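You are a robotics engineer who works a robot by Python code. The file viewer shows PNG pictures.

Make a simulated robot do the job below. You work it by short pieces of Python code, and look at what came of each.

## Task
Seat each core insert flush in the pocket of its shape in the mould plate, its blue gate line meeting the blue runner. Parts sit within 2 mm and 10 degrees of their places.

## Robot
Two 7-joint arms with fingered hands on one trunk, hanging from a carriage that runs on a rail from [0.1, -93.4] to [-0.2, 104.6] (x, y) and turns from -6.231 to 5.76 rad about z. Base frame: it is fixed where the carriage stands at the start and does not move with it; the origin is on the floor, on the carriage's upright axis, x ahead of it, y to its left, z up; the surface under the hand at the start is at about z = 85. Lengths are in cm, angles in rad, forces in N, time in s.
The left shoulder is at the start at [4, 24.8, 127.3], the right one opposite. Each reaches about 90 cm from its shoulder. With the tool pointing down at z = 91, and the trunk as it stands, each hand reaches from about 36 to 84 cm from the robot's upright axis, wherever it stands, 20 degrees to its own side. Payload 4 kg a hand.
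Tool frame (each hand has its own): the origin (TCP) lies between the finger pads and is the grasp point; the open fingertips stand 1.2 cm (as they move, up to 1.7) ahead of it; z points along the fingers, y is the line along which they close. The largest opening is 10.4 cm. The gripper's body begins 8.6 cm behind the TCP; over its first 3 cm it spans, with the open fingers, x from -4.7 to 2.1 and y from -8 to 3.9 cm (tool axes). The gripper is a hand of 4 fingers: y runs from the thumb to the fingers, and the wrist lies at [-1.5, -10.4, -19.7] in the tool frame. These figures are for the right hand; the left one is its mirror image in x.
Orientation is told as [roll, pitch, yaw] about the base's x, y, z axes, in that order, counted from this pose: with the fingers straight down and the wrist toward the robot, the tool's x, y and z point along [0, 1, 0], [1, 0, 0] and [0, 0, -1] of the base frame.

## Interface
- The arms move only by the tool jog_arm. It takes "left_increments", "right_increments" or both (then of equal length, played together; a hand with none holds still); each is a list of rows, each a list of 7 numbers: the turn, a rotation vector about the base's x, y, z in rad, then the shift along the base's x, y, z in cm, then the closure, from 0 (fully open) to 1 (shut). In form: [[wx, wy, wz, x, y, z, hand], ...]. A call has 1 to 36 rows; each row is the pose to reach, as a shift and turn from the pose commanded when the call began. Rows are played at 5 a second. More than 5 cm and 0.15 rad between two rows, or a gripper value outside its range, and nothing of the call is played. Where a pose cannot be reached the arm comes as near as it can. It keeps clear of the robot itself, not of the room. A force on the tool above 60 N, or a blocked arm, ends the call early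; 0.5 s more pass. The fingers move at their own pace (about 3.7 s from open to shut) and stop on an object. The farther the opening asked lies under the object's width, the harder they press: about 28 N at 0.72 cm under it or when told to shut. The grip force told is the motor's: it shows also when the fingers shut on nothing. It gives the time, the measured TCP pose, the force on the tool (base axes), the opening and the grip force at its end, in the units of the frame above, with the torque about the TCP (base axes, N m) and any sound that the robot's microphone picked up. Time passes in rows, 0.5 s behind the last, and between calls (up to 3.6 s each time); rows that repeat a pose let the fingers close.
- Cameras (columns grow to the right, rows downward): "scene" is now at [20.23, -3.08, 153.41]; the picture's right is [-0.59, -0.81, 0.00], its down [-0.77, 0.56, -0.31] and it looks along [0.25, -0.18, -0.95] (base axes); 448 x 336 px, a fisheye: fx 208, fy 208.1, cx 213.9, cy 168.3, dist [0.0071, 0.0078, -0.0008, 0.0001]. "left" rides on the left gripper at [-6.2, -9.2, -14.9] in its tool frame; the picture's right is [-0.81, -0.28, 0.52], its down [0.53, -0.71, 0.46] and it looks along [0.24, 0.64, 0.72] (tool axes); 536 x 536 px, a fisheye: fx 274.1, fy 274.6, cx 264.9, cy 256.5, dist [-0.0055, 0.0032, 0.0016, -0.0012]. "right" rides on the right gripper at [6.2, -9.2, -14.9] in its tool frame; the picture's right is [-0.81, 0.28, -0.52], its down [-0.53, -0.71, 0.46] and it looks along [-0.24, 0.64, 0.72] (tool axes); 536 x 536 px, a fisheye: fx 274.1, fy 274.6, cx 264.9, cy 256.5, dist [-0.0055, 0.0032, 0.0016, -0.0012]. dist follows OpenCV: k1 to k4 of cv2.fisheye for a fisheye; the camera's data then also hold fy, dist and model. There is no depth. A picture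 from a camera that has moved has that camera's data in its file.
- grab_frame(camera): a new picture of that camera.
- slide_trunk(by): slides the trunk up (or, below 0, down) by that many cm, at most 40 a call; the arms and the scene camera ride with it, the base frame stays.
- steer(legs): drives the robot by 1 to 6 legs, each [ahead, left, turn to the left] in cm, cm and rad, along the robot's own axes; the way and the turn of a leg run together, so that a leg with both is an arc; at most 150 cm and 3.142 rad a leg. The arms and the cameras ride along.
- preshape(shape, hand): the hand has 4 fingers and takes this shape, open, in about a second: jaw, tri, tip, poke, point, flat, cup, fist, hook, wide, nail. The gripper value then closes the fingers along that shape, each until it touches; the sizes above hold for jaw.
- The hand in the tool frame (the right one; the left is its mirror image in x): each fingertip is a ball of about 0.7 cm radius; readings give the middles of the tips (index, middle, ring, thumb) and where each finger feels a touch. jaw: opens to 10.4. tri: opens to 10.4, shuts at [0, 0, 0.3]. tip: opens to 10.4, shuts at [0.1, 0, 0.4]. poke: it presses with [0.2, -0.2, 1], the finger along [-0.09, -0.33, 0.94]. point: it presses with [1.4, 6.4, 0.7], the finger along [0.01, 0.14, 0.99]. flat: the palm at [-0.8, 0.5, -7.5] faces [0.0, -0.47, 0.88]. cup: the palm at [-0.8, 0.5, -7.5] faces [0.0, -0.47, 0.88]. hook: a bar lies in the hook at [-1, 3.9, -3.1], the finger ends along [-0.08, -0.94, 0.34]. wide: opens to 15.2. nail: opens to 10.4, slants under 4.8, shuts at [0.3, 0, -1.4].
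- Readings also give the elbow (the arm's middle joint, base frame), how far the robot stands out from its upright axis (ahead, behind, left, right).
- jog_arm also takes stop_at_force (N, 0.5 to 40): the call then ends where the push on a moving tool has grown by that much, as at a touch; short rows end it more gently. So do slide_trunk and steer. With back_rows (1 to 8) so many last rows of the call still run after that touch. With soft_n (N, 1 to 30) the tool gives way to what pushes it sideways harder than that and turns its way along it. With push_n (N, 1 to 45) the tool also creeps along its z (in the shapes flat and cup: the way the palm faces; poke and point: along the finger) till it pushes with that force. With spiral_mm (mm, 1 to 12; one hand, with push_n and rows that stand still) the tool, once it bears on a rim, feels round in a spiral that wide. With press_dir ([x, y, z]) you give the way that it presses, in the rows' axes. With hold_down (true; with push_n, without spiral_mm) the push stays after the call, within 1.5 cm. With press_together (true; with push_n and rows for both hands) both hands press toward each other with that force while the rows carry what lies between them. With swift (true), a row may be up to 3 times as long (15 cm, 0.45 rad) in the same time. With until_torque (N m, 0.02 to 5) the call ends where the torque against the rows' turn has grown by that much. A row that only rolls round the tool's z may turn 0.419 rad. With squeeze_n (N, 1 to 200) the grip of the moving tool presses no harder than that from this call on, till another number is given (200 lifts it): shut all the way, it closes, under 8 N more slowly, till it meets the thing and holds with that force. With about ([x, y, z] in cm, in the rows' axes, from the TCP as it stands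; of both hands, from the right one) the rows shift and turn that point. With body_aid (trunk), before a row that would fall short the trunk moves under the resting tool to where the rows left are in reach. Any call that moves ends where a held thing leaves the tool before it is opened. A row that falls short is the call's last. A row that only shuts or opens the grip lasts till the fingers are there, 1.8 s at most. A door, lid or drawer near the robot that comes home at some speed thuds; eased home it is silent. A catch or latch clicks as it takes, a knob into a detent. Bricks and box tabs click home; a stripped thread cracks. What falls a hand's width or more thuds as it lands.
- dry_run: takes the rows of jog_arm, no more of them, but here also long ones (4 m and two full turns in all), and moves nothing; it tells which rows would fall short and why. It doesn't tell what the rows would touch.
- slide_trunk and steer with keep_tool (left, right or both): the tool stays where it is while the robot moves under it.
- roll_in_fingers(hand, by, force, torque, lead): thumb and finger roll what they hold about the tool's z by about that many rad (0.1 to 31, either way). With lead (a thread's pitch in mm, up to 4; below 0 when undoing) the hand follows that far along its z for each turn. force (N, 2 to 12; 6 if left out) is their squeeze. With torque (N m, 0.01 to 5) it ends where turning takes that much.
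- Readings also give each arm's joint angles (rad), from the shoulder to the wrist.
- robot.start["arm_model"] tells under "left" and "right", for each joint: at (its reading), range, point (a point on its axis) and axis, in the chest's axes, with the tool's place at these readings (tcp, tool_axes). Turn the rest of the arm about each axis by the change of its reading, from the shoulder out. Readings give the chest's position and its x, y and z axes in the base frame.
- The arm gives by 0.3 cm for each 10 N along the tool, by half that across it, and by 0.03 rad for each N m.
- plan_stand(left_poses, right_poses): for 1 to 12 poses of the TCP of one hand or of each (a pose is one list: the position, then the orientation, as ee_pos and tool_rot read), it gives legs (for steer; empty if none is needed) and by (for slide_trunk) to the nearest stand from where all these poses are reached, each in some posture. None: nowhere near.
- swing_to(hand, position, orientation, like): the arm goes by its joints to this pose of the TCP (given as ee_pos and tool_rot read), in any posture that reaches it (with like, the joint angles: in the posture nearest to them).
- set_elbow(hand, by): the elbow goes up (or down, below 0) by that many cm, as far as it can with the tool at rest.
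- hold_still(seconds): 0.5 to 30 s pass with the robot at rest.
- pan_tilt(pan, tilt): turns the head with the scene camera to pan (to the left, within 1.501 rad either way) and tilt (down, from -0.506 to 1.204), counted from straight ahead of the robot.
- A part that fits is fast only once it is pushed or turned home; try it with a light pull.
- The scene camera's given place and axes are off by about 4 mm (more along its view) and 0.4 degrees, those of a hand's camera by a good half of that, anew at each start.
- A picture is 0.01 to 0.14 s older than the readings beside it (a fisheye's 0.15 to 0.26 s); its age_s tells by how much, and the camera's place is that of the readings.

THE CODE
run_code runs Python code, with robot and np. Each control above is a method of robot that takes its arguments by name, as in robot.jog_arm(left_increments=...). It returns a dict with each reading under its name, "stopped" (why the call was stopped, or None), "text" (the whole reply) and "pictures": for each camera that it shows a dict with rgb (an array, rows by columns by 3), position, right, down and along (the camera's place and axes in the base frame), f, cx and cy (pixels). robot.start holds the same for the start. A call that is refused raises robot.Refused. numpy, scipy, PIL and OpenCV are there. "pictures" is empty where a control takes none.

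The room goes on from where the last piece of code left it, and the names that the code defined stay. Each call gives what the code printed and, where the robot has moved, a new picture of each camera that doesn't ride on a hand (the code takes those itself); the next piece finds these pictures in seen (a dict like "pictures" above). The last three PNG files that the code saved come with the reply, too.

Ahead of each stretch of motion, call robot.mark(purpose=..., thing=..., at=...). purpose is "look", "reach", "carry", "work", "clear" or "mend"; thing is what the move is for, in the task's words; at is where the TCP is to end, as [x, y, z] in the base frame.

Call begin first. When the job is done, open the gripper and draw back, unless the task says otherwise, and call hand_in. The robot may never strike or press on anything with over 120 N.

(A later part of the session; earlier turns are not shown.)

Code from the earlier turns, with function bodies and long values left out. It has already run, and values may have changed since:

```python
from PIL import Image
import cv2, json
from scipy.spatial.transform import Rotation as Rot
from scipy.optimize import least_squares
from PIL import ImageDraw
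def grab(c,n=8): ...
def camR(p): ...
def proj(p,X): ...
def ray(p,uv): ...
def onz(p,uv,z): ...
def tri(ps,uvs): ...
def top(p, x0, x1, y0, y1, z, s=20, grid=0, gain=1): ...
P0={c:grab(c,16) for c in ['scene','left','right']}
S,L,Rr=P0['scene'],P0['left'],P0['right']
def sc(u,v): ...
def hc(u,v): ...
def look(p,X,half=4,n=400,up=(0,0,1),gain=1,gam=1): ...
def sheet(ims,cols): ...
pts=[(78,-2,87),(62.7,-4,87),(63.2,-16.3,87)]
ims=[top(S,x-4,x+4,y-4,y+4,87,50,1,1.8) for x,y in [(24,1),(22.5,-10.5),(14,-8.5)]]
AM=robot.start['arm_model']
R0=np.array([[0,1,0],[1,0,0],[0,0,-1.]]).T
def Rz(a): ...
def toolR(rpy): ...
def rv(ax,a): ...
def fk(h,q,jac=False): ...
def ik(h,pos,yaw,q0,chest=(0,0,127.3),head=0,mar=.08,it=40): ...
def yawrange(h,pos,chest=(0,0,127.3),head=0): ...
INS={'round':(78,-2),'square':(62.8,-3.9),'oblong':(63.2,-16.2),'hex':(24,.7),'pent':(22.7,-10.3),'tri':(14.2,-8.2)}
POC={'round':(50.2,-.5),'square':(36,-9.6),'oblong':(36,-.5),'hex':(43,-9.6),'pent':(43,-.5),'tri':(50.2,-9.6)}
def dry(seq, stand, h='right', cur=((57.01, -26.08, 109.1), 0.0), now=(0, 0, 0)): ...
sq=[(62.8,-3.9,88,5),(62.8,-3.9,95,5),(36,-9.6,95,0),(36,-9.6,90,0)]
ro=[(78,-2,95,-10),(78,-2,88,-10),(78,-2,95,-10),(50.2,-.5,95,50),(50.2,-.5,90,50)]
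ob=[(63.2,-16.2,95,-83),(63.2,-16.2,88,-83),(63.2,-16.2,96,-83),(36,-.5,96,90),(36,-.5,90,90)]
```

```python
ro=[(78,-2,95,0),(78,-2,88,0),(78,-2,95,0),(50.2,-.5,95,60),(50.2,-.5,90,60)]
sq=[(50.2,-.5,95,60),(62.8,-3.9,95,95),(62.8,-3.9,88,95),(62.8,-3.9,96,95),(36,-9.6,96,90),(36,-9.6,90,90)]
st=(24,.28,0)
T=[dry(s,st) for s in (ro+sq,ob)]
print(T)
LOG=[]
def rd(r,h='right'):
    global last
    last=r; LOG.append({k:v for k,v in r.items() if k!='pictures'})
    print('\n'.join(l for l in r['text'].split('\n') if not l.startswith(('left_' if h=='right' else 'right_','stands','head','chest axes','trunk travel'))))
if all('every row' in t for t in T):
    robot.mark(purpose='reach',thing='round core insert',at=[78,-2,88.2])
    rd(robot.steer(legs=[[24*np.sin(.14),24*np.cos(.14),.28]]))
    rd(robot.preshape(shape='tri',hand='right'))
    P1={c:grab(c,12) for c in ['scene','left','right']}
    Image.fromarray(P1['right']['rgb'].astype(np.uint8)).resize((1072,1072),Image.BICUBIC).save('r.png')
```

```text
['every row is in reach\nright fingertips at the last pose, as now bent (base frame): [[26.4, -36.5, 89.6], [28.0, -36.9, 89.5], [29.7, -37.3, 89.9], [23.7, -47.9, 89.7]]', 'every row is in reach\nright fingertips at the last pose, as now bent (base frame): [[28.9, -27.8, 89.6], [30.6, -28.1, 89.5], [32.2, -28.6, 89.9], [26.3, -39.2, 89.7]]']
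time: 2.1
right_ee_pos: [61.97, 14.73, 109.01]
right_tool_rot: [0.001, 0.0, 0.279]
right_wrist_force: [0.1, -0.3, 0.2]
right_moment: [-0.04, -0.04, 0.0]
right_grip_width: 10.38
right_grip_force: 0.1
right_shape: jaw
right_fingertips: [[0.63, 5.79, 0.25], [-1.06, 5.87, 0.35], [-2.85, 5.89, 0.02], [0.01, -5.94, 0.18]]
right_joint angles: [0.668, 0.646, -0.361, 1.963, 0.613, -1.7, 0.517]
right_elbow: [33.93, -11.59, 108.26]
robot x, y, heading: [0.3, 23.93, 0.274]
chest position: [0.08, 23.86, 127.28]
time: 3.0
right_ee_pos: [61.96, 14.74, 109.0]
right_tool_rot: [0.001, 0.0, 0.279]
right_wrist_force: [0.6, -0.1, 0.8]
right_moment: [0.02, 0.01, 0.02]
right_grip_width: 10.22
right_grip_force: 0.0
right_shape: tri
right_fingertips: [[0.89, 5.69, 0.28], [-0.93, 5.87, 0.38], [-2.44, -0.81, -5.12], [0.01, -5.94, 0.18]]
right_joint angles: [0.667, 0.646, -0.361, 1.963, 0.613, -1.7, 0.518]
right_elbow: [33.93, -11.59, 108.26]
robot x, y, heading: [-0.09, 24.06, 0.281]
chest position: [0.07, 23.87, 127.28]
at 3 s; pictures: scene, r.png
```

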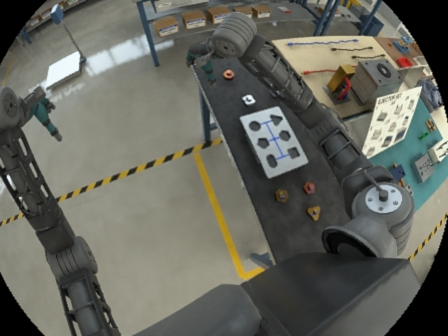

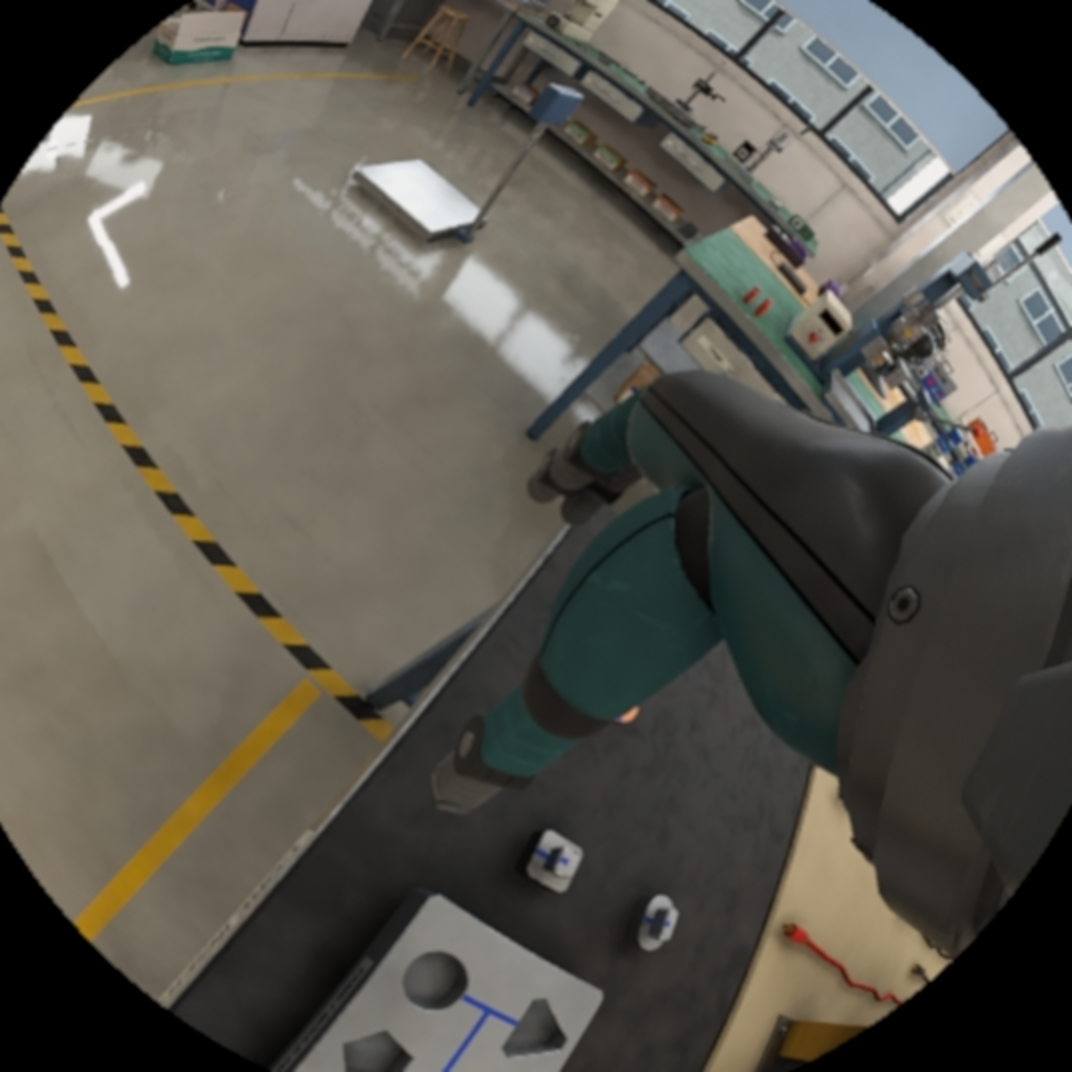

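```python
from scipy.interpolate import PchipInterpolator
from scipy.ndimage import gaussian_filter1d, map_coordinates
cmd={'p':np.array([61.96,14.74,109.03]),'yaw':0.279,'g':0.,'tilt':np.zeros(3)}
def plan(wps,g=None,v=3.6,w=.125,acc=2.5,gfrac=(0,.7),smooth=.8,tilt=None):
    # wps: (x,y,z,yaw deg); flowing path with rounded corners and eased ends
    Q=np.array([[*cmd['p'],cmd['yaw']]]+[[a[0],a[1],a[2],np.radians(a[3])] for a in wps],float)
    seg=np.maximum(np.maximum(np.linalg.norm(np.diff(Q[:,:3],axis=0),axis=1)/v,np.abs(np.diff(Q[:,3]))/w),1e-4)
    s=np.r_[0,np.cumsum(seg)]; N=400; ss=np.linspace(0,s[-1],N); D=np.stack([np.interp(ss,s,Q[:,k]) for k in range(4)],1)
    if len(wps)>1 and smooth:
        E=np.vstack([2*D[0]-D[:0:-1],D,2*D[-1]-D[-2::-1]]); D=gaussian_filter1d(E,smooth*.4/s[-1]*N,axis=0)[N-1:2*N-1]
    n=int(np.ceil(s[-1]+min(acc,s[-1]))); t=(np.arange(n)+.5); vel=np.minimum(1,np.minimum(t,n-t)/acc); u=np.cumsum(vel)/vel.sum()
    X=np.stack([np.interp(u*s[-1],ss,D[:,k]) for k in range(4)],1); X[-1]=Q[-1]
    g=cmd['g'] if g is None else g; f=np.clip(((np.arange(n)+1)/n-gfrac[0])/(gfrac[1]-gfrac[0]),0,1)
    tl=np.zeros(3) if tilt is None else np.array(tilt)
    rows=[[*map(float,(Rot.from_rotvec(tl*u[i])*Rot.from_rotvec([0,0,X[i,3]-cmd['yaw']])).as_rotvec()),*map(float,X[i,:3]-cmd['p']),float(cmd['g']+(g-cmd['g'])*f[i])] for i in range(n)]
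    return rows,Q[-1],g
def go(wps,g=None,hold=0,opts={},**k):
    rows,q,g=plan(wps,g,**k); rows+= [rows[-1]]*hold
    t=robot.dry_run(right_increments=rows)['text']
    if 'every row' not in t: raise RuntimeError(t)
    r=robot.jog_arm(right_increments=rows,**opts); cmd['g']=g
    if r['stopped']: print('STOPPED',r['stopped']); cmd['p']=np.array(r['right_ee_pos']); cmd['yaw']=r['right_tool_rot'][2]
    else: cmd['p']=q[:3].copy(); cmd['yaw']=q[3]
    print('rows',len(rows),'cmd',cmd['p'].round(2),round(cmd['yaw'],3)); rd(r); return r
V={}
def view(name,n=12,show=True):
    p=grab('right',n); p['tcp']=np.array(last['right_ee_pos']); p['rot']=np.array(last['right_tool_rot']); p['tips']=np.array(last['right_fingertips']); p['cmd']=(cmd['p'].copy(),cmd['yaw']); V[name]=p
    if show: Image.fromarray((255*(p['rgb']/255)**.75).astype(np.uint8)).resize((1072,1072),Image.BICUBIC).save('r.png')
    return p
V['s0']=P0['right'];V['s1']=P1['right']
robot.mark(purpose='reach',thing='round core insert',at=[78,-2,88.2])
go([(76.5,-.8,97,0),(77.8,-2,93.5,0)],g=.5)
p=view('round_h'); print(p['sd'],p['position'])
look(p,(78,-2,87),4,900,gam=.7).save('a.png')
```

```text
rows 11 cmd [77.8 -2.  93.5] 0.0
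time: 5.8
right_ee_pos: [77.81, -2.25, 93.49]
right_tool_rot: [-0.001, 0.004, 0.004]
right_wrist_force: [0.9, -0.2, 0.2]
right_moment: [0.0, -0.02, -0.02]
right_grip_width: 5.11
right_grip_force: 0.2
right_shape: tri
right_fingertips: [[0.89, 3.36, 0.41], [-0.82, 3.23, 0.54], [-2.54, -0.72, -5.54], [0.02, -3.32, 0.26]]
right_joint angles: [0.654, 0.654, -0.298, 1.234, 0.522, -1.166, 0.314]
right_elbow: [33.45, -12.08, 108.38]
right joints allow a turn about the tool's z of: [1.571, -1.047]
robot x, y, heading: [-0.09, 24.06, 0.281]
chest position: [0.07, 23.87, 127.28]
3.6817238 [ 68.53   3.88 108.46]
at 6 s; pictures: scene, r.png, a.png
```

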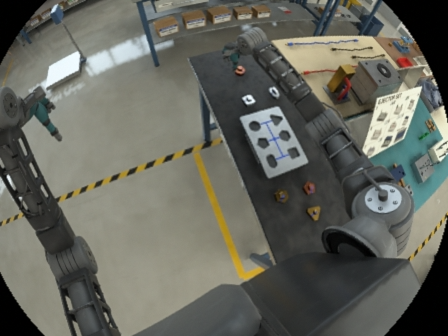

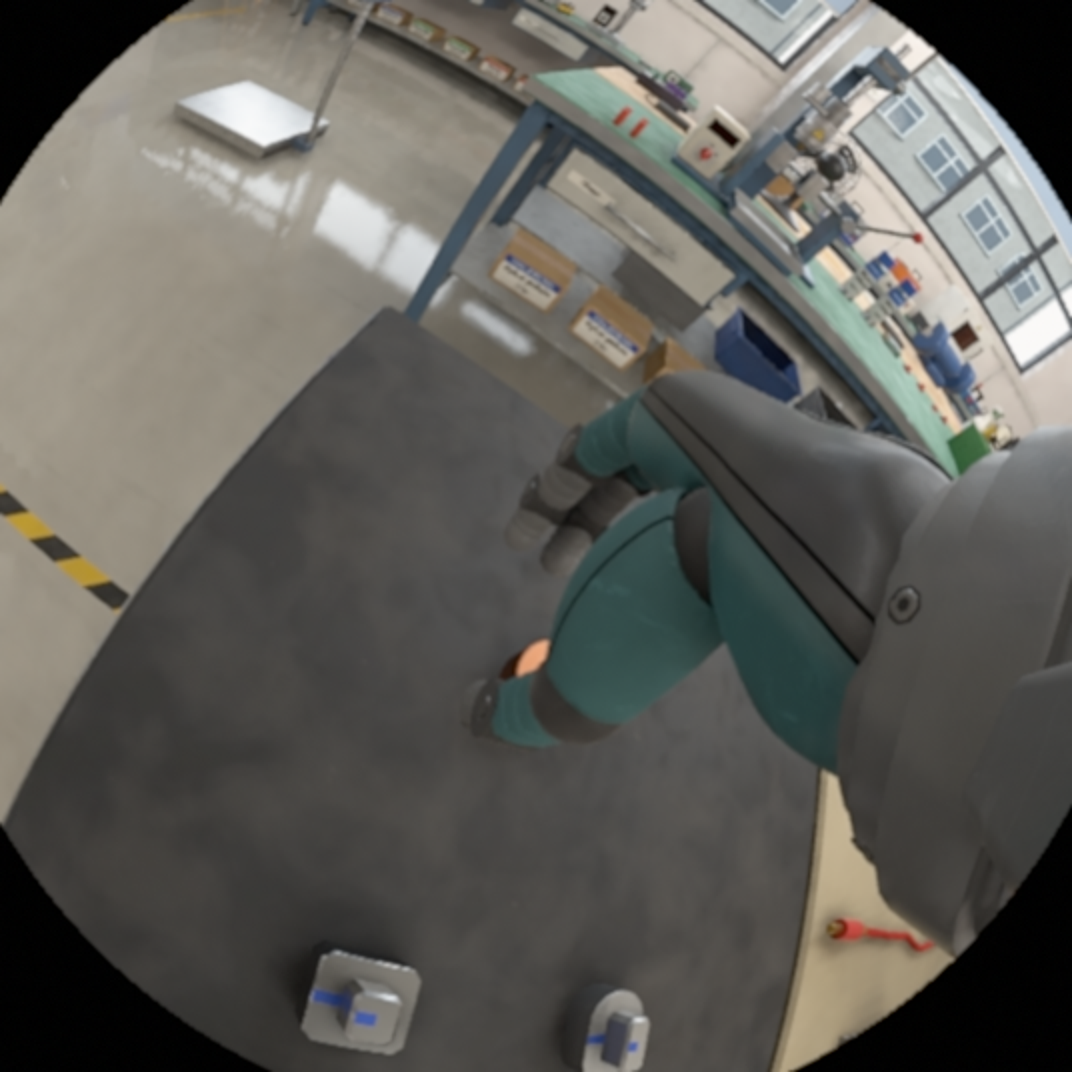

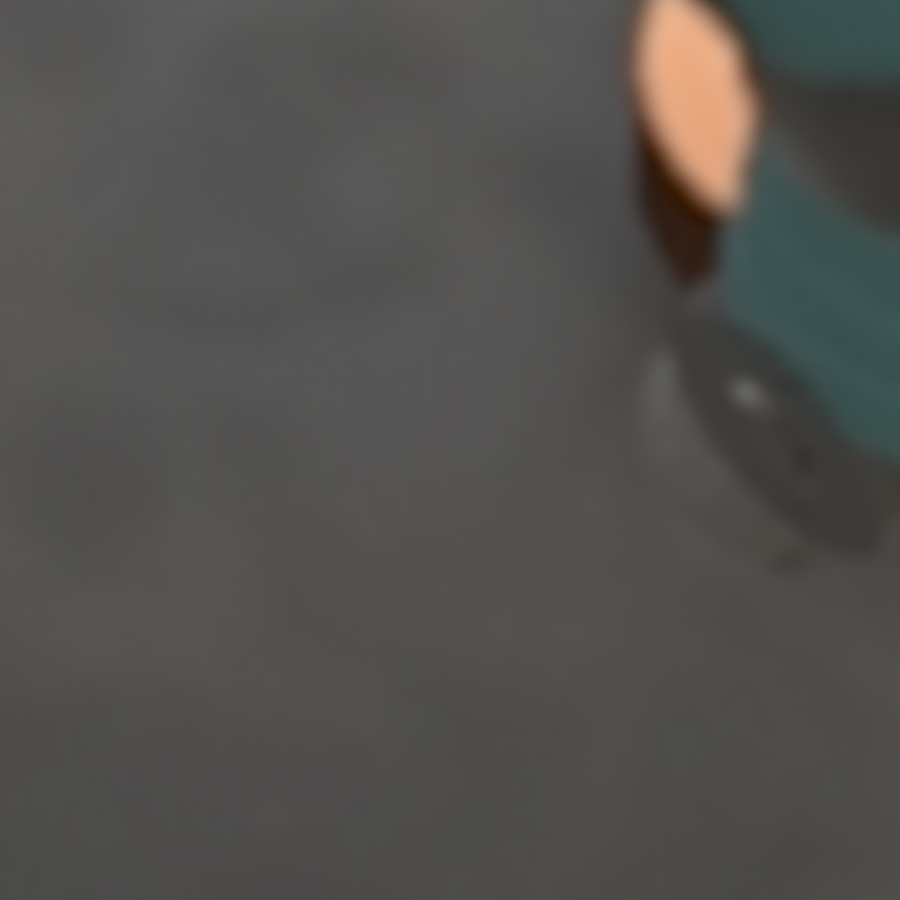

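```python
S2=grab('scene',8)
sheet([top(q,10,90,-30,15,87,10,5,1.4) for q in (S,P1['scene'],S2)],3).save('a.png')
sheet([top(q,40,100,-30,15,87,10,5,1.4) for q in (V['s0'],V['s1'],V['round_h'])],3).save('b.png')
for q in (P1['scene'],V['s1'],V['round_h']): print({k:v for k,v in q.items() if k in('position','right','down','along')})
```

```text
{'position': array([ 20.26,  26.58, 153.41]), 'right': array([-0.3421, -0.9397,  0.    ]), 'down': array([-0.8925,  0.3249, -0.313 ]), 'along': array([ 0.2941, -0.1071, -0.9498])}
{'position': array([ 51.28,  18.01, 123.96]), 'right': array([ 0.4898, -0.7027,  0.5161]), 'down': array([-0.5391, -0.7093, -0.4542]), 'along': array([ 0.6852, -0.0557, -0.7262])}
{'position': array([ 68.53,   3.88, 108.46]), 'right': array([ 0.2794, -0.8092,  0.5169]), 'down': array([-0.7136, -0.5352, -0.452 ]), 'along': array([ 0.6425, -0.2426, -0.7269])}
at 6 s; pictures: a.png, b.png
```

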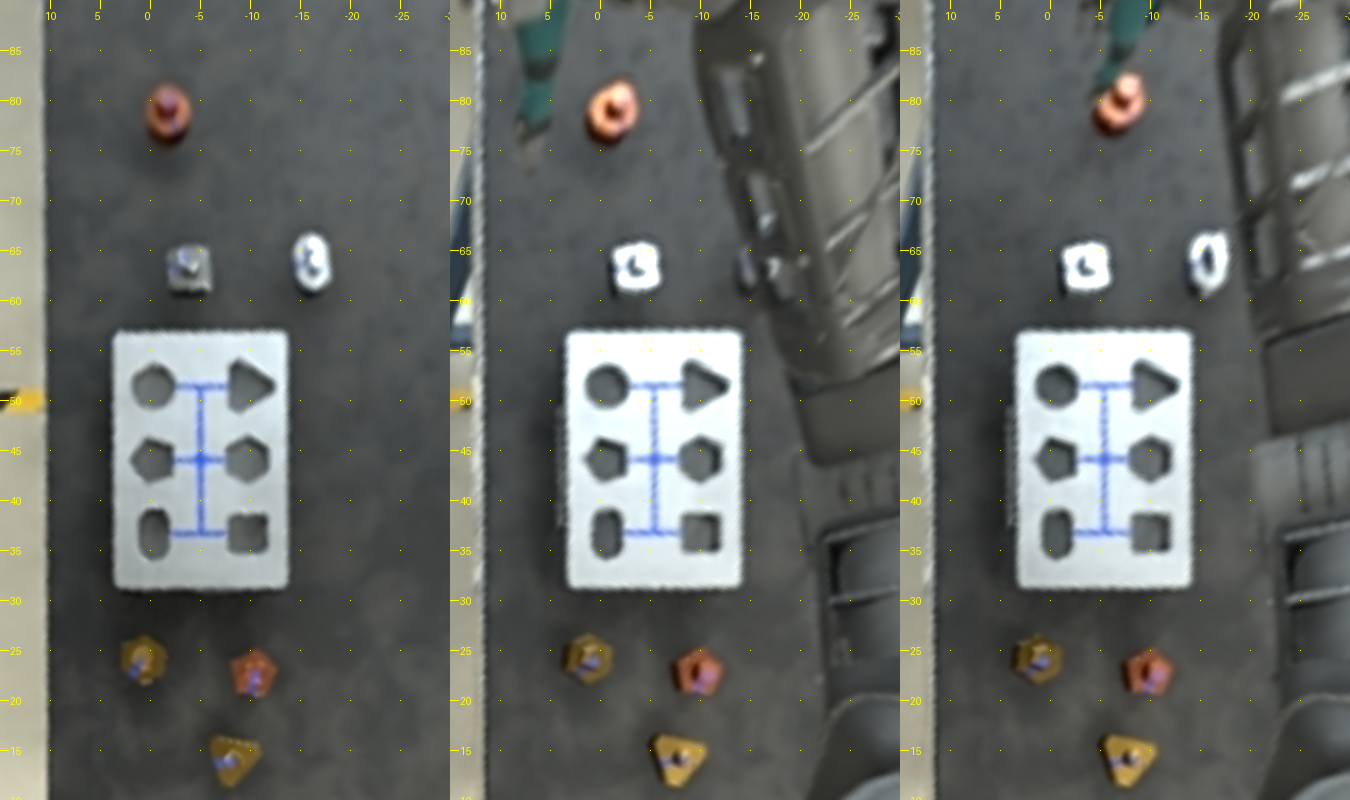

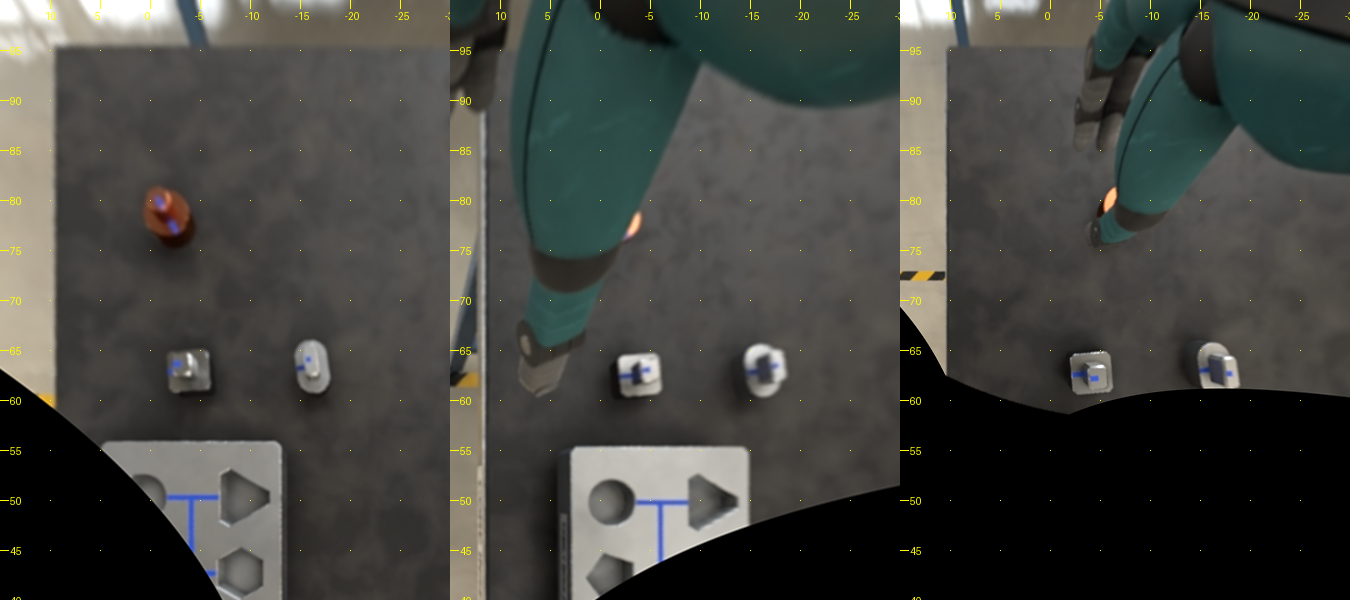

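```python
S3=grab('scene',8)
sheet([top(q,73,85,-12,3,87,30,1,1.1) for q in (P1['scene'],S3,V['round_h'],L,V['s0'],S)],3).save('a.png')
sheet([look(q,X,4,500,gam=.7) for X in[(62.8,-3.9,87),(63.2,-16.2,87)] for q in (V['s1'],V['round_h'])],2).save('b.png')
```

```text
at 6 s; pictures: a.png, b.png
```

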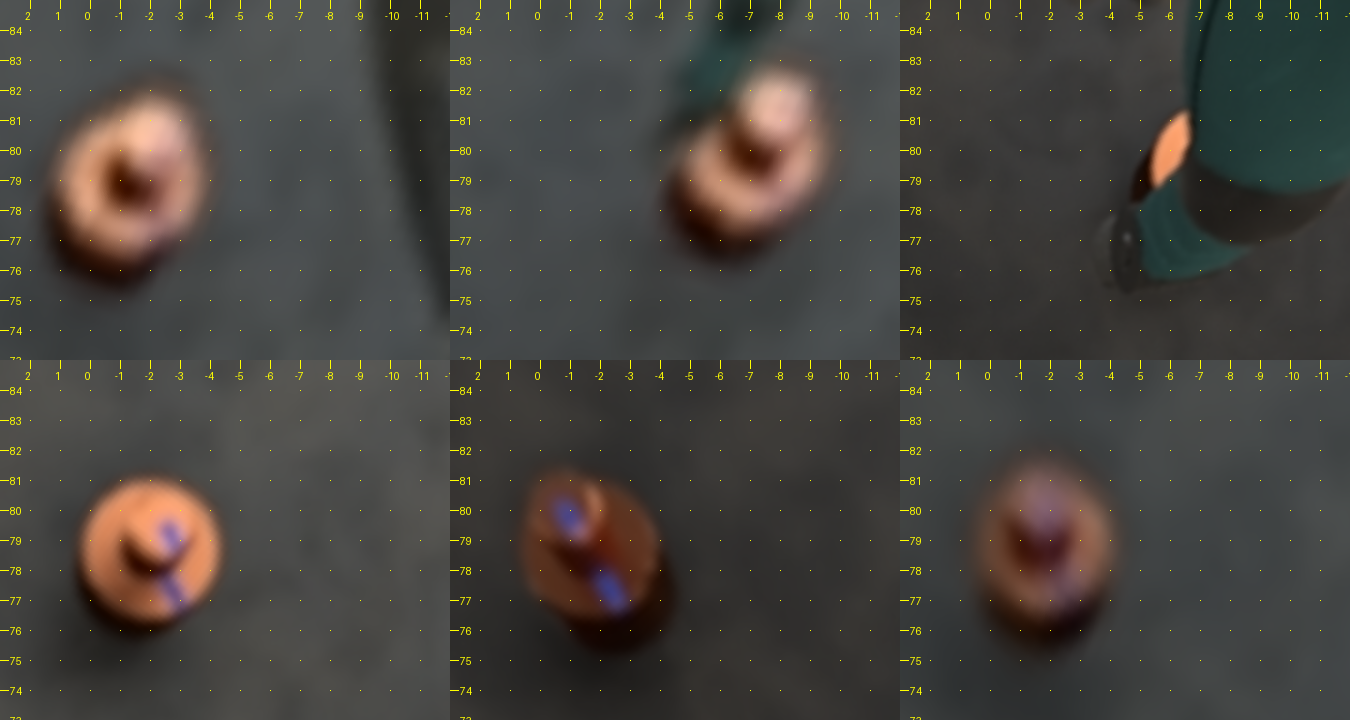

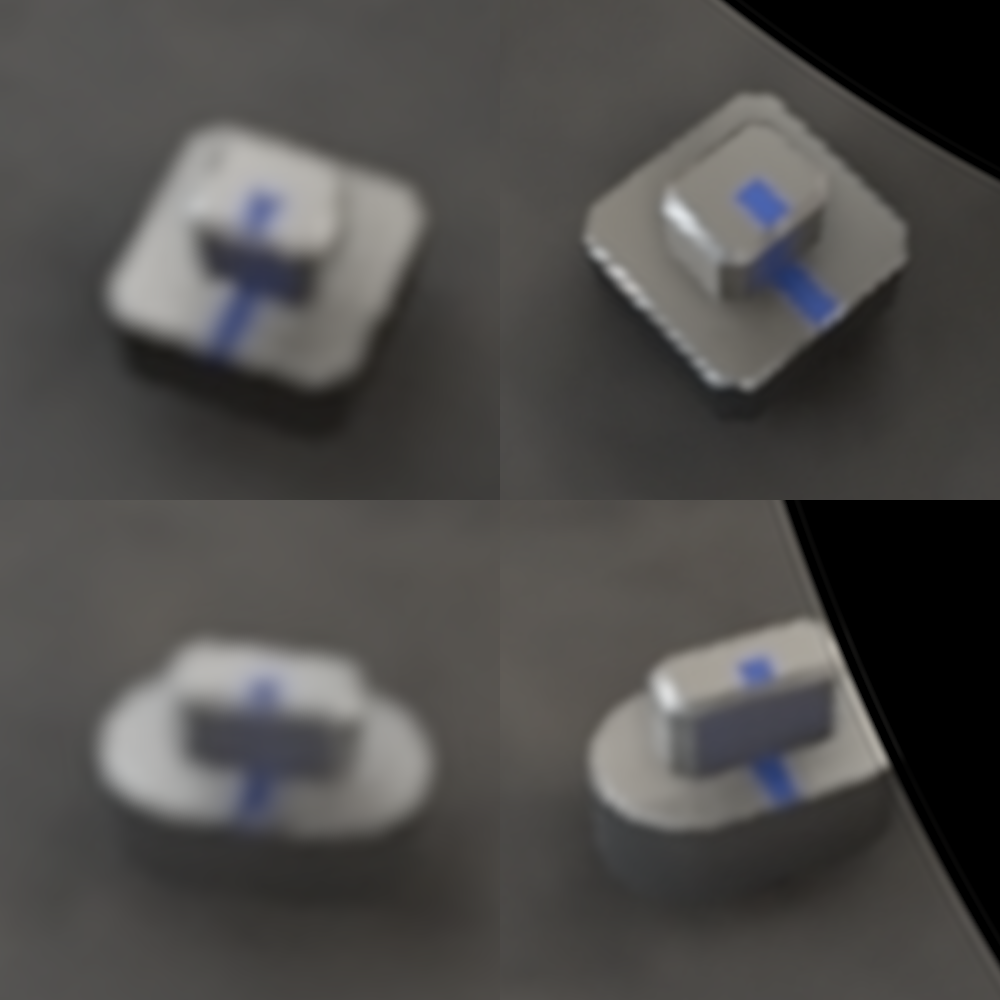

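```python
robot.mark(purpose='reach',thing='round core insert',at=[79,-7.6,88.6])
go([(78.8,-7.7,91.8,0)],g=.55)
p=view('round_h2')
look(p,(79,-7.6,87.3),4,900,gam=.7).save('a.png')
```

```text
rows 4 cmd [78.8 -7.7 91.8] 0.0
time: 7.1
right_ee_pos: [78.9, -7.84, 91.82]
right_tool_rot: [-0.001, 0.003, 0.004]
right_wrist_force: [0.6, 0.3, 0.3]
right_moment: [0.0, 0.01, -0.02]
right_grip_width: 4.62
right_grip_force: 0.0
right_shape: tri
right_fingertips: [[0.96, 3.03, 0.48], [-0.91, 2.94, 0.39], [-2.52, -0.79, -5.51], [0.03, -3.05, 0.28]]
right_joint angles: [0.661, 0.691, -0.26, 1.098, 0.599, -1.077, 0.182]
right_elbow: [33.56, -12.97, 109.14]
right joints allow a turn about the tool's z of: [1.396, -0.873]
robot x, y, heading: [-0.09, 24.06, 0.281]
chest position: [0.07, 23.87, 127.28]
at 7 s; pictures: scene, r.png, a.png
```

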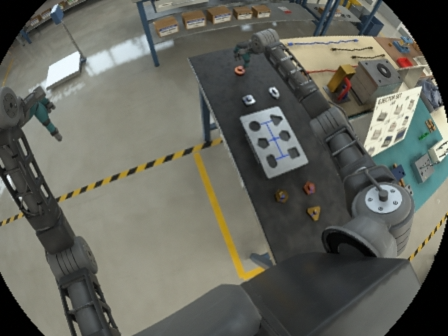

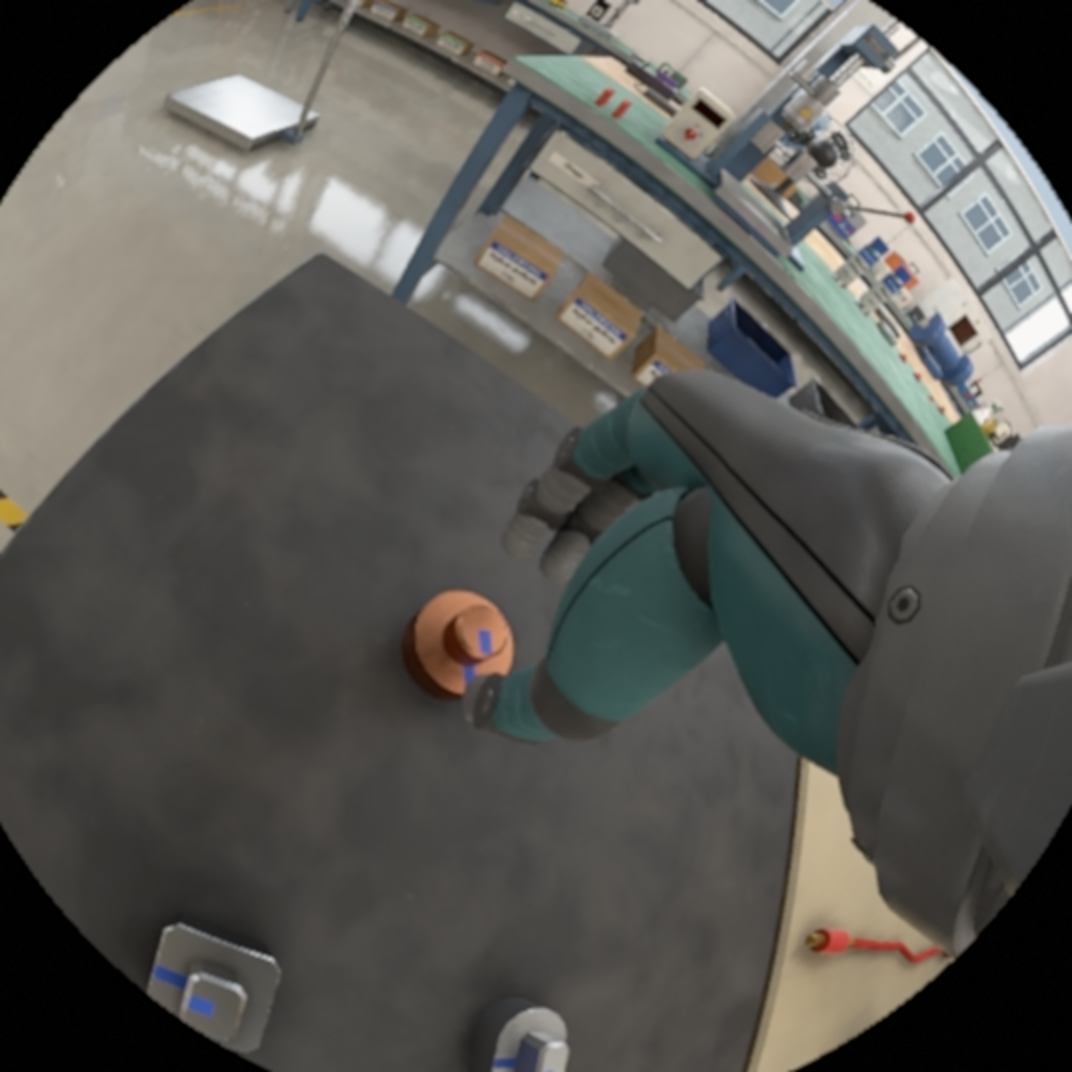

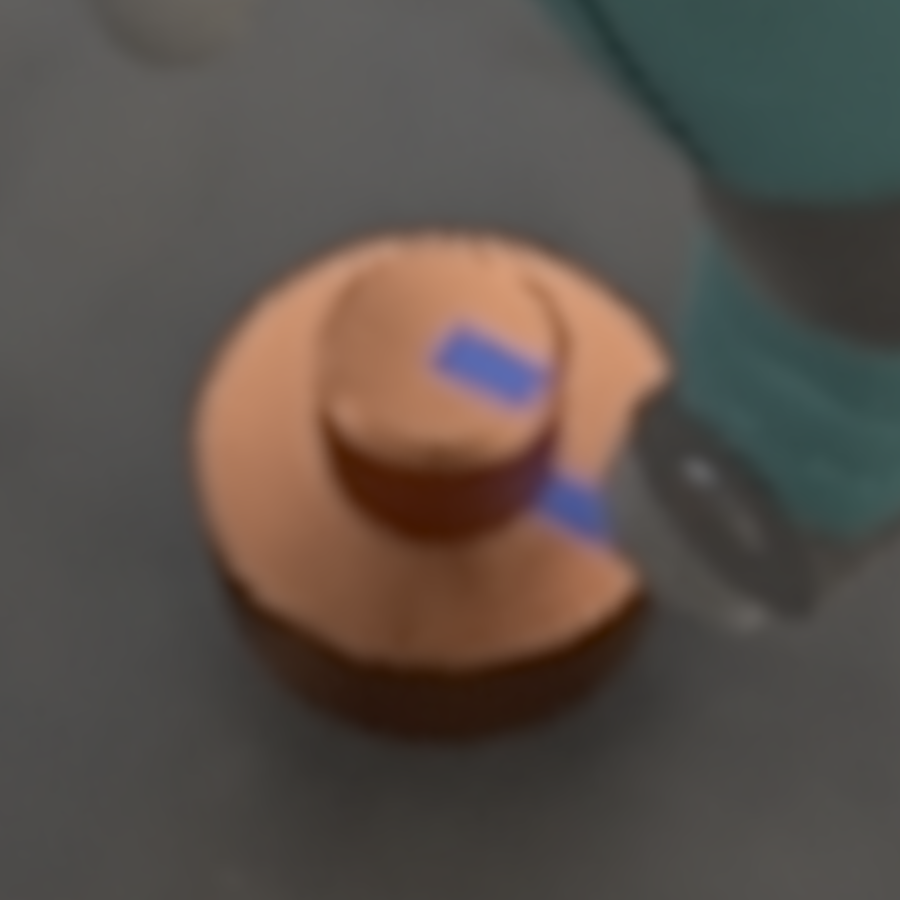

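```python
def toparr(p,cx,cy,half,z,s=40):
    g=half-(np.arange(int(2*half*s))+.5)/s; X,Y=np.meshgrid(cx+g,cy+g,indexing='ij'); uv=proj(p,np.stack([X,Y,np.full_like(X,z)],-1)).astype(np.float32)
    return cv2.remap(p['rgb'].astype(np.float32),uv[...,0],uv[...,1],cv2.INTER_CUBIC),X,Y
from scipy import ndimage as ndi
def blues(p,cx,cy,half,z,thr=None):
    o,X,Y=toparr(p,cx,cy,half,z); b=o[...,2]-o[...,0]; t=b.max()*.5 if thr is None else thr
    lab,n=ndi.label(b>t); out=[]
    for k in range(1,n+1):
        m=lab==k
        if m.sum()<100: continue
        Q=np.c_[X[m],Y[m]]; c=Q.mean(0); w,v=np.linalg.eigh(np.cov(Q.T)); out.append((np.r_[c,z],np.degrees(np.arctan2(v[1,1],v[0,1]))%180,np.sqrt(12*w)))
    return out
for nm,(x,y),vs in [('sq',(62.7,-3.9),[V['s0'],V['s1'],V['round_h'],V['round_h2'],L]),('ob',(63.2,-16.2),[V['s0'],V['s1'],V['round_h'],L])]:
    kn=[];bo=[]
    for q in vs:
        b=sorted(blues(q,x,y,3.5,88),key=lambda a:a[0][1]); print(nm,[(a[0].round(2),a[1].round(0),a[2].round(2)) for a in b])
        kn.append(proj(q,b[0][0])); bo.append(proj(q,b[-1][0]))
    print('knob',tri(vs[:-1],kn[:-1])); print('body',tri(vs[:-1],bo[:-1]))
p=V['round_h2']
print(blues(p,79,-7.6,3,88.8,thr=0))
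sheet([top(p,75,83,-11.5,-3.5,z,50,1,1.2) for z in (85.2,87.1,88.8)],3).save('a.png')
# fingertip overlay
im=Image.fromarray((255*(p['rgb']/255)**.6).astype(np.uint8)).crop((200,230,330,390)).resize((780,960),Image.BICUBIC); d=ImageDraw.Draw(im)
for t in p['tips'][[0,1,3]]:
    X=p['tcp']+toolR(p['rot'])@t; u=(proj(p,X)+.5-[200,230])*6; r=.7/np.linalg.norm(X-p['position'])*274*6; d.ellipse([*(u-r),*(u+r)],outline='red')
im.save('b.png')
```

```text
sq [(array([63.17, -3.17, 88.  ]), np.float64(93.0), array([0.55, 0.71]))]
sq [(array([62.68, -4.  , 88.  ]), np.float64(101.0), array([0.5 , 0.71])), (array([62.1, -2.1, 88. ]), np.float64(93.0), array([0.43, 1.04]))]
sq [(array([62.44, -4.07, 88.  ]), np.float64(97.0), array([0.47, 0.69])), (array([62.82, -2.39, 88.  ]), np.float64(95.0), array([0.32, 0.83]))]
sq [(array([62.41, -3.9 , 88.  ]), np.float64(96.0), array([0.49, 0.7 ])), (array([62.91, -2.63, 88.  ]), np.float64(96.0), array([0.32, 0.83]))]
sq [(array([63.08, -4.12, 88.  ]), np.float64(96.0), array([0.54, 0.7 ])), (array([62.7 , -2.62, 88.  ]), np.float64(96.0), array([0.47, 0.93]))]
knob (array([62.66348615, -3.68391413, 88.78458986]), [array([-0.01,  1.38]), array([ 1.5 , -0.74]), array([-1.09, -0.15]), array([-2.15, -0.15])])
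body (array([62.764669  , -2.68871539, 87.33706822]), [array([-3.68,  2.62]), array([ 2.52, -1.75]), array([ 1.79, -1.04]), array([ 0.84, -0.85])])
ob [(array([ 63.61, -15.93,  88.  ]), np.float64(163.0), array([0.53, 0.54])), (array([ 62.79, -15.2 ,  88.  ]), np.float64(105.0), array([0.4 , 0.53]))]
ob [(array([ 63.1 , -16.54,  88.  ]), np.float64(99.0), array([0.56, 0.8 ])), (array([ 62.49, -14.41,  88.  ]), np.float64(97.0), array([0.49, 0.94]))]
ob [(array([ 62.9 , -16.93,  88.  ]), np.float64(63.0), array([0.41, 0.5 ])), (array([ 63.22, -14.53,  88.  ]), np.float64(94.0), array([0.33, 0.71]))]
ob [(array([ 63.58, -16.71,  88.  ]), np.float64(97.0), array([0.55, 0.7 ])), (array([ 63.19, -15.08,  88.  ]), np.float64(93.0), array([0.52, 1.02]))]
knob (array([ 63.08758894, -16.0208572 ,  88.75201006]), [array([-0.64,  1.07]), array([ 1.29, -0.75]), array([-1.2 ,  0.15])])
body (array([ 62.94975765, -15.14689288,  87.26069156]), [array([-0.27,  0.94]), array([ 0.79, -0.98]), array([-0.68,  0.73])])
[(array([ 80.8048669 , -10.41347819,  88.8       ]), np.float64(2.89657326669618), array([0.38565781, 2.59454105])), (array([78.76234686, -7.84615237, 88.8       ]), np.float64(28.011808370610595), array([0.45720036, 0.86484174])), (array([77.25420432, -9.80587349, 88.8       ]), np.float64(179.90867001373522), array([1.44608558, 2.64168472])), (array([77.2615 , -7.74365, 88.8    ]), np.float64(28.316474089612825), array([0.42628855, 0.70736934]))]
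at 7 s; pictures: a.png, b.png
```

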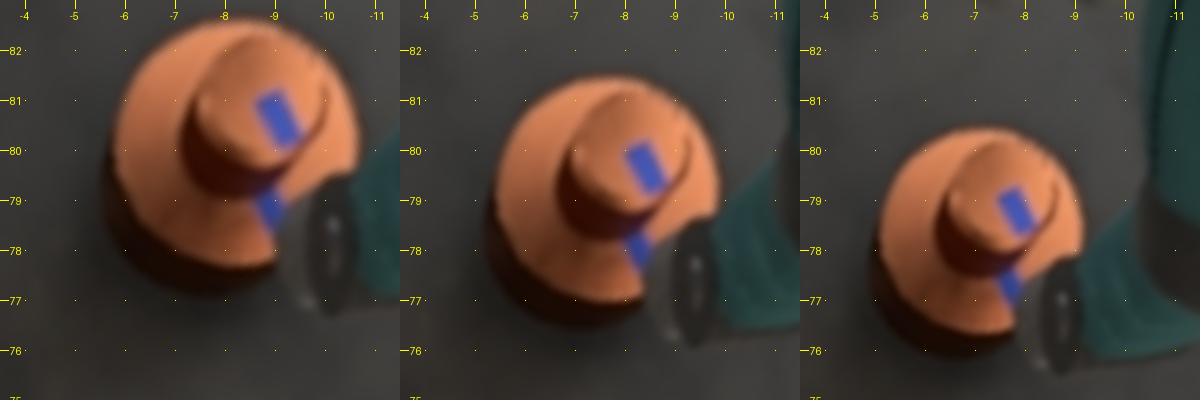

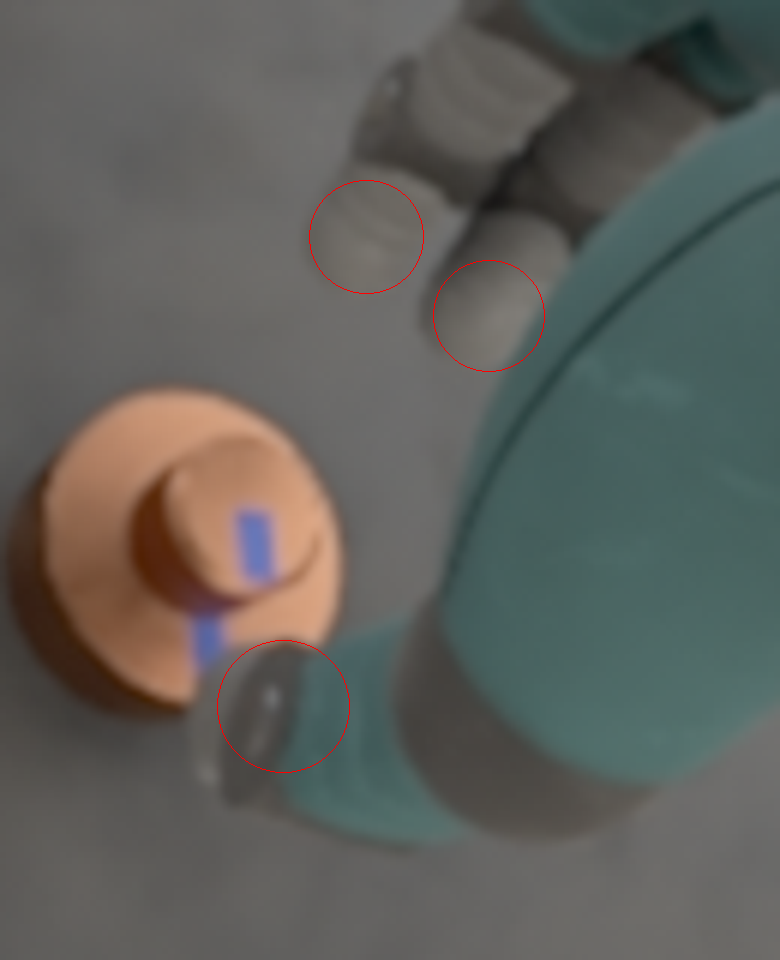

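```python
cmd['p']=np.array([78.86,-7.89,91.81]); cmd['yaw']=.003
go([(79.02,-7.7,88.55,0)],g=.6,v=1.5,opts=dict(stop_at_force=3))
p=view('round_pre',show=False)
a=top(p,75,83,-11.5,-3.5,87.2,60,1,1.3)
def grip(g=1.,n=3,**o):
    r=robot.jog_arm(right_increments=[[0,0,0,0,0,0,g]]*n,**o); cmd['g']=g; rd(r); return r
o,X,Y=toparr(p,79.2,-7.65,4,87.2); m=(o[...,0]-o[...,2])>50; c=np.array([X[m].mean(),Y[m].mean()]); print(c)
if not last['stopped'] and np.linalg.norm(c-[79.2,-7.65])<.6:
    grip(1.,2)
    p=view('round_g')
    sheet([a,top(p,75,83,-11.5,-3.5,87.2,60,1,1.3)],2).save('a.png')
else: a.save('a.png')
```

```text
rows 5 cmd [79.02 -7.7  88.55] 0.0
time: 8.9
right_ee_pos: [78.9, -7.72, 88.49]
right_tool_rot: [-0.001, 0.004, 0.004]
right_wrist_force: [-0.7, 0.4, -0.5]
right_moment: [-0.02, 0.05, 0.0]
right_grip_width: 4.11
right_grip_force: 0.0
right_shape: tri
right_fingertips: [[0.85, 2.83, 0.41], [-0.95, 2.84, 0.49], [-2.52, -0.79, -5.51], [0.03, -2.92, 0.28]]
right_joint angles: [0.651, 0.66, -0.271, 1.031, 0.585, -1.004, 0.168]
right_elbow: [33.44, -12.27, 108.48]
right joints allow a turn about the tool's z of: [1.396, -0.698]
robot x, y, heading: [-0.09, 24.06, 0.281]
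chest position: [0.06, 23.87, 127.28]
[79.61042776 -7.51264998]
time: 11.8
right_ee_pos: [79.04, -7.58, 88.64]
right_tool_rot: [-0.002, 0.003, 0.004]
right_wrist_force: [0.3, -0.2, -0.3]
right_mean force: [0.08, 0.29, 0.09]
right_moment: [-0.02, -0.04, -0.02]
right_grip_width: 1.28
right_grip_force: 20.1
right_shape: tri
right_fingertips: [[0.88, 0.95, 0.28], [-0.91, 1.89, 0.39], [-2.51, -0.47, -6.47], [0.06, -1.01, 0.29]]
right_touch: [[0.49, 0.82, 0.29], [-0.69, 1.47, 0.43], -, [-0.08, -0.54, 0.18]]
right_joint angles: [0.653, 0.661, -0.269, 1.031, 0.585, -1.004, 0.166]
right_elbow: [33.44, -12.27, 108.48]
right joints allow a turn about the tool's z of: [1.396, -0.698]
robot x, y, heading: [-0.09, 24.06, 0.281]
chest position: [0.06, 23.87, 127.27]
at 12 s; pictures: scene, r.png, a.png
```

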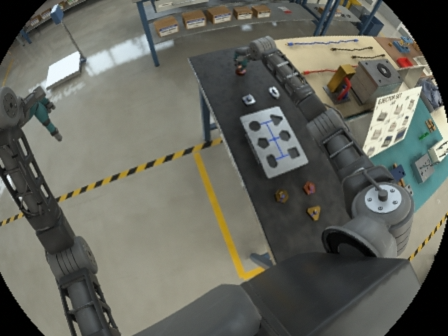

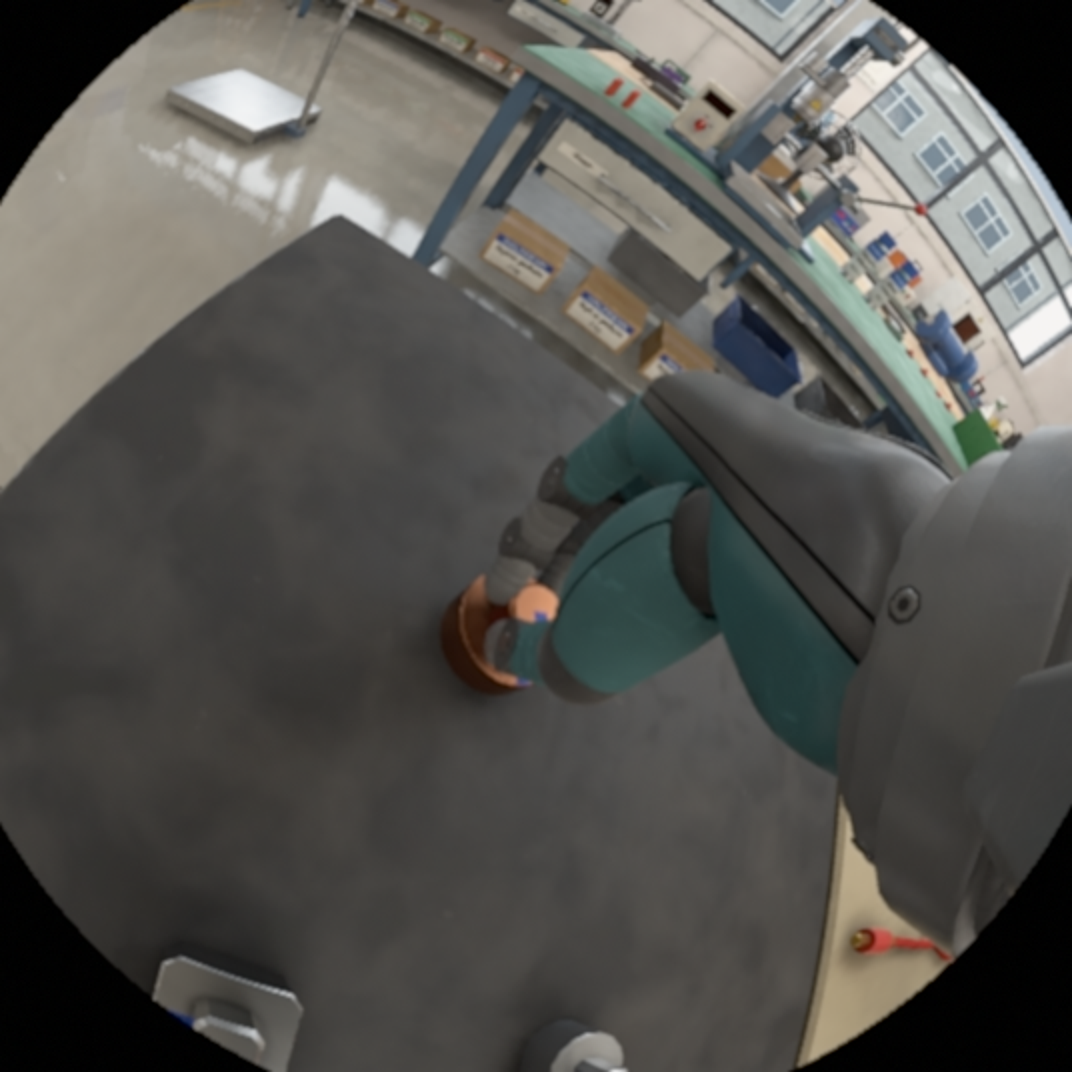

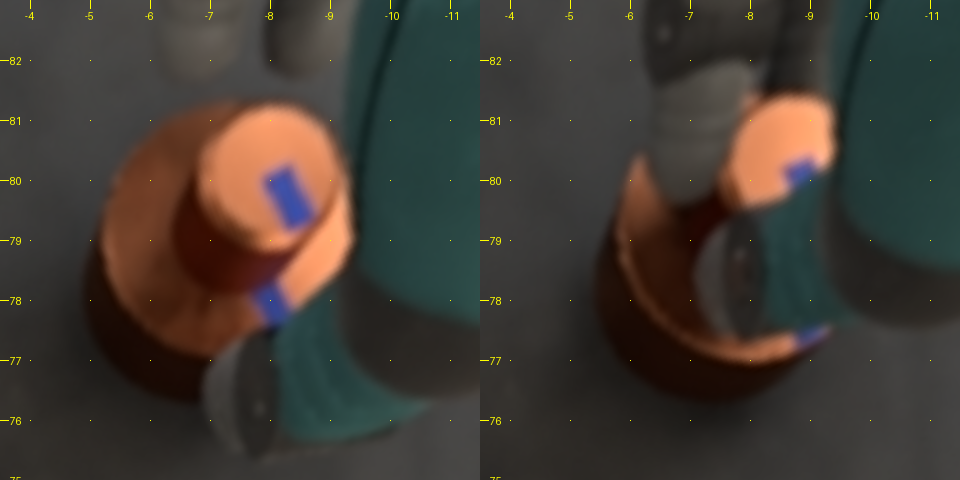

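```python
def crop(p,c,h=40,k=12,gam=.6,curves=(),pts=(),gain=1):
    c=np.round(c).astype(int); o=c-h
    a=(255*np.clip(p['rgb']*gain/255,0,1)**gam).astype(np.uint8)
    im=Image.fromarray(a).crop((o[0],o[1],o[0]+2*h,o[1]+2*h)).resize((2*h*k,2*h*k),Image.BICUBIC); d=ImageDraw.Draw(im)
    for cv,col in curves:
        u=(proj(p,cv)+.5-o)*k; d.line([tuple(x) for x in u],fill=col)
    for u in pts:
        u=(np.array(u)+.5-o)*k; d.ellipse([*(u-1.5),*(u+1.5)],fill='yellow')
    return im
def circ(r,z,a0=0,a1=360,n=72,c=(0,0)):
    a=np.radians(np.linspace(a0,a1,n)); return np.c_[c[0]+r*np.cos(a),c[1]+r*np.sin(a),np.full(n,z)]
def edges(p,C,rng=2.5,sign=0,ch=None,thr=1.5,img=None):
    # C: 3D curve samples (CCW from above); returns uv, normal, strength; sign>0: brighter outside
    u=proj(p,C); t=np.gradient(u,axis=0); t/=np.linalg.norm(t,axis=1)[:,None]; nn=np.c_[-t[:,1],t[:,0]]
    g=img if img is not None else (p['rgb'].mean(2) if ch is None else p['rgb']@np.array(ch,float))
    s=np.arange(-rng,rng+.01,.1); Q=u[:,None]+s[None,:,None]*nn[:,None]
    pr=map_coordinates(g,[Q[...,1],Q[...,0]],order=3,mode='nearest'); dg=gaussian_filter1d(pr,3,axis=1,order=1,mode='nearest')*10
    sc_=np.abs(dg) if sign==0 else sign*dg; k=sc_.argmax(1); st=sc_.max(1); ok=(k>5)&(k<len(s)-6)&(st>thr)
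    return u+s[k][:,None]*nn,nn,st,ok
def fitcirc(xy):
    f=least_squares(lambda a:np.hypot(*(xy-a[:2]).T)-a[2],[*xy.mean(0),2.],loss='soft_l1',f_scale=.02); return f.x.round(3),np.std(f.fun).round(3)
ims=[]
for nm,c in [('round_h2',(79.15,-7.6)),('round_pre',(79.25,-7.35)),('round_g',(79.3,-8.0))]:
    p=V[nm]; c3=np.r_[c,87.2]
    ims.append(crop(p,proj(p,c3),42,8,gam=.55,gain=1.3))
sheet(ims,2).save('a.png')
```

```text
at 12 s; pictures: a.png
```

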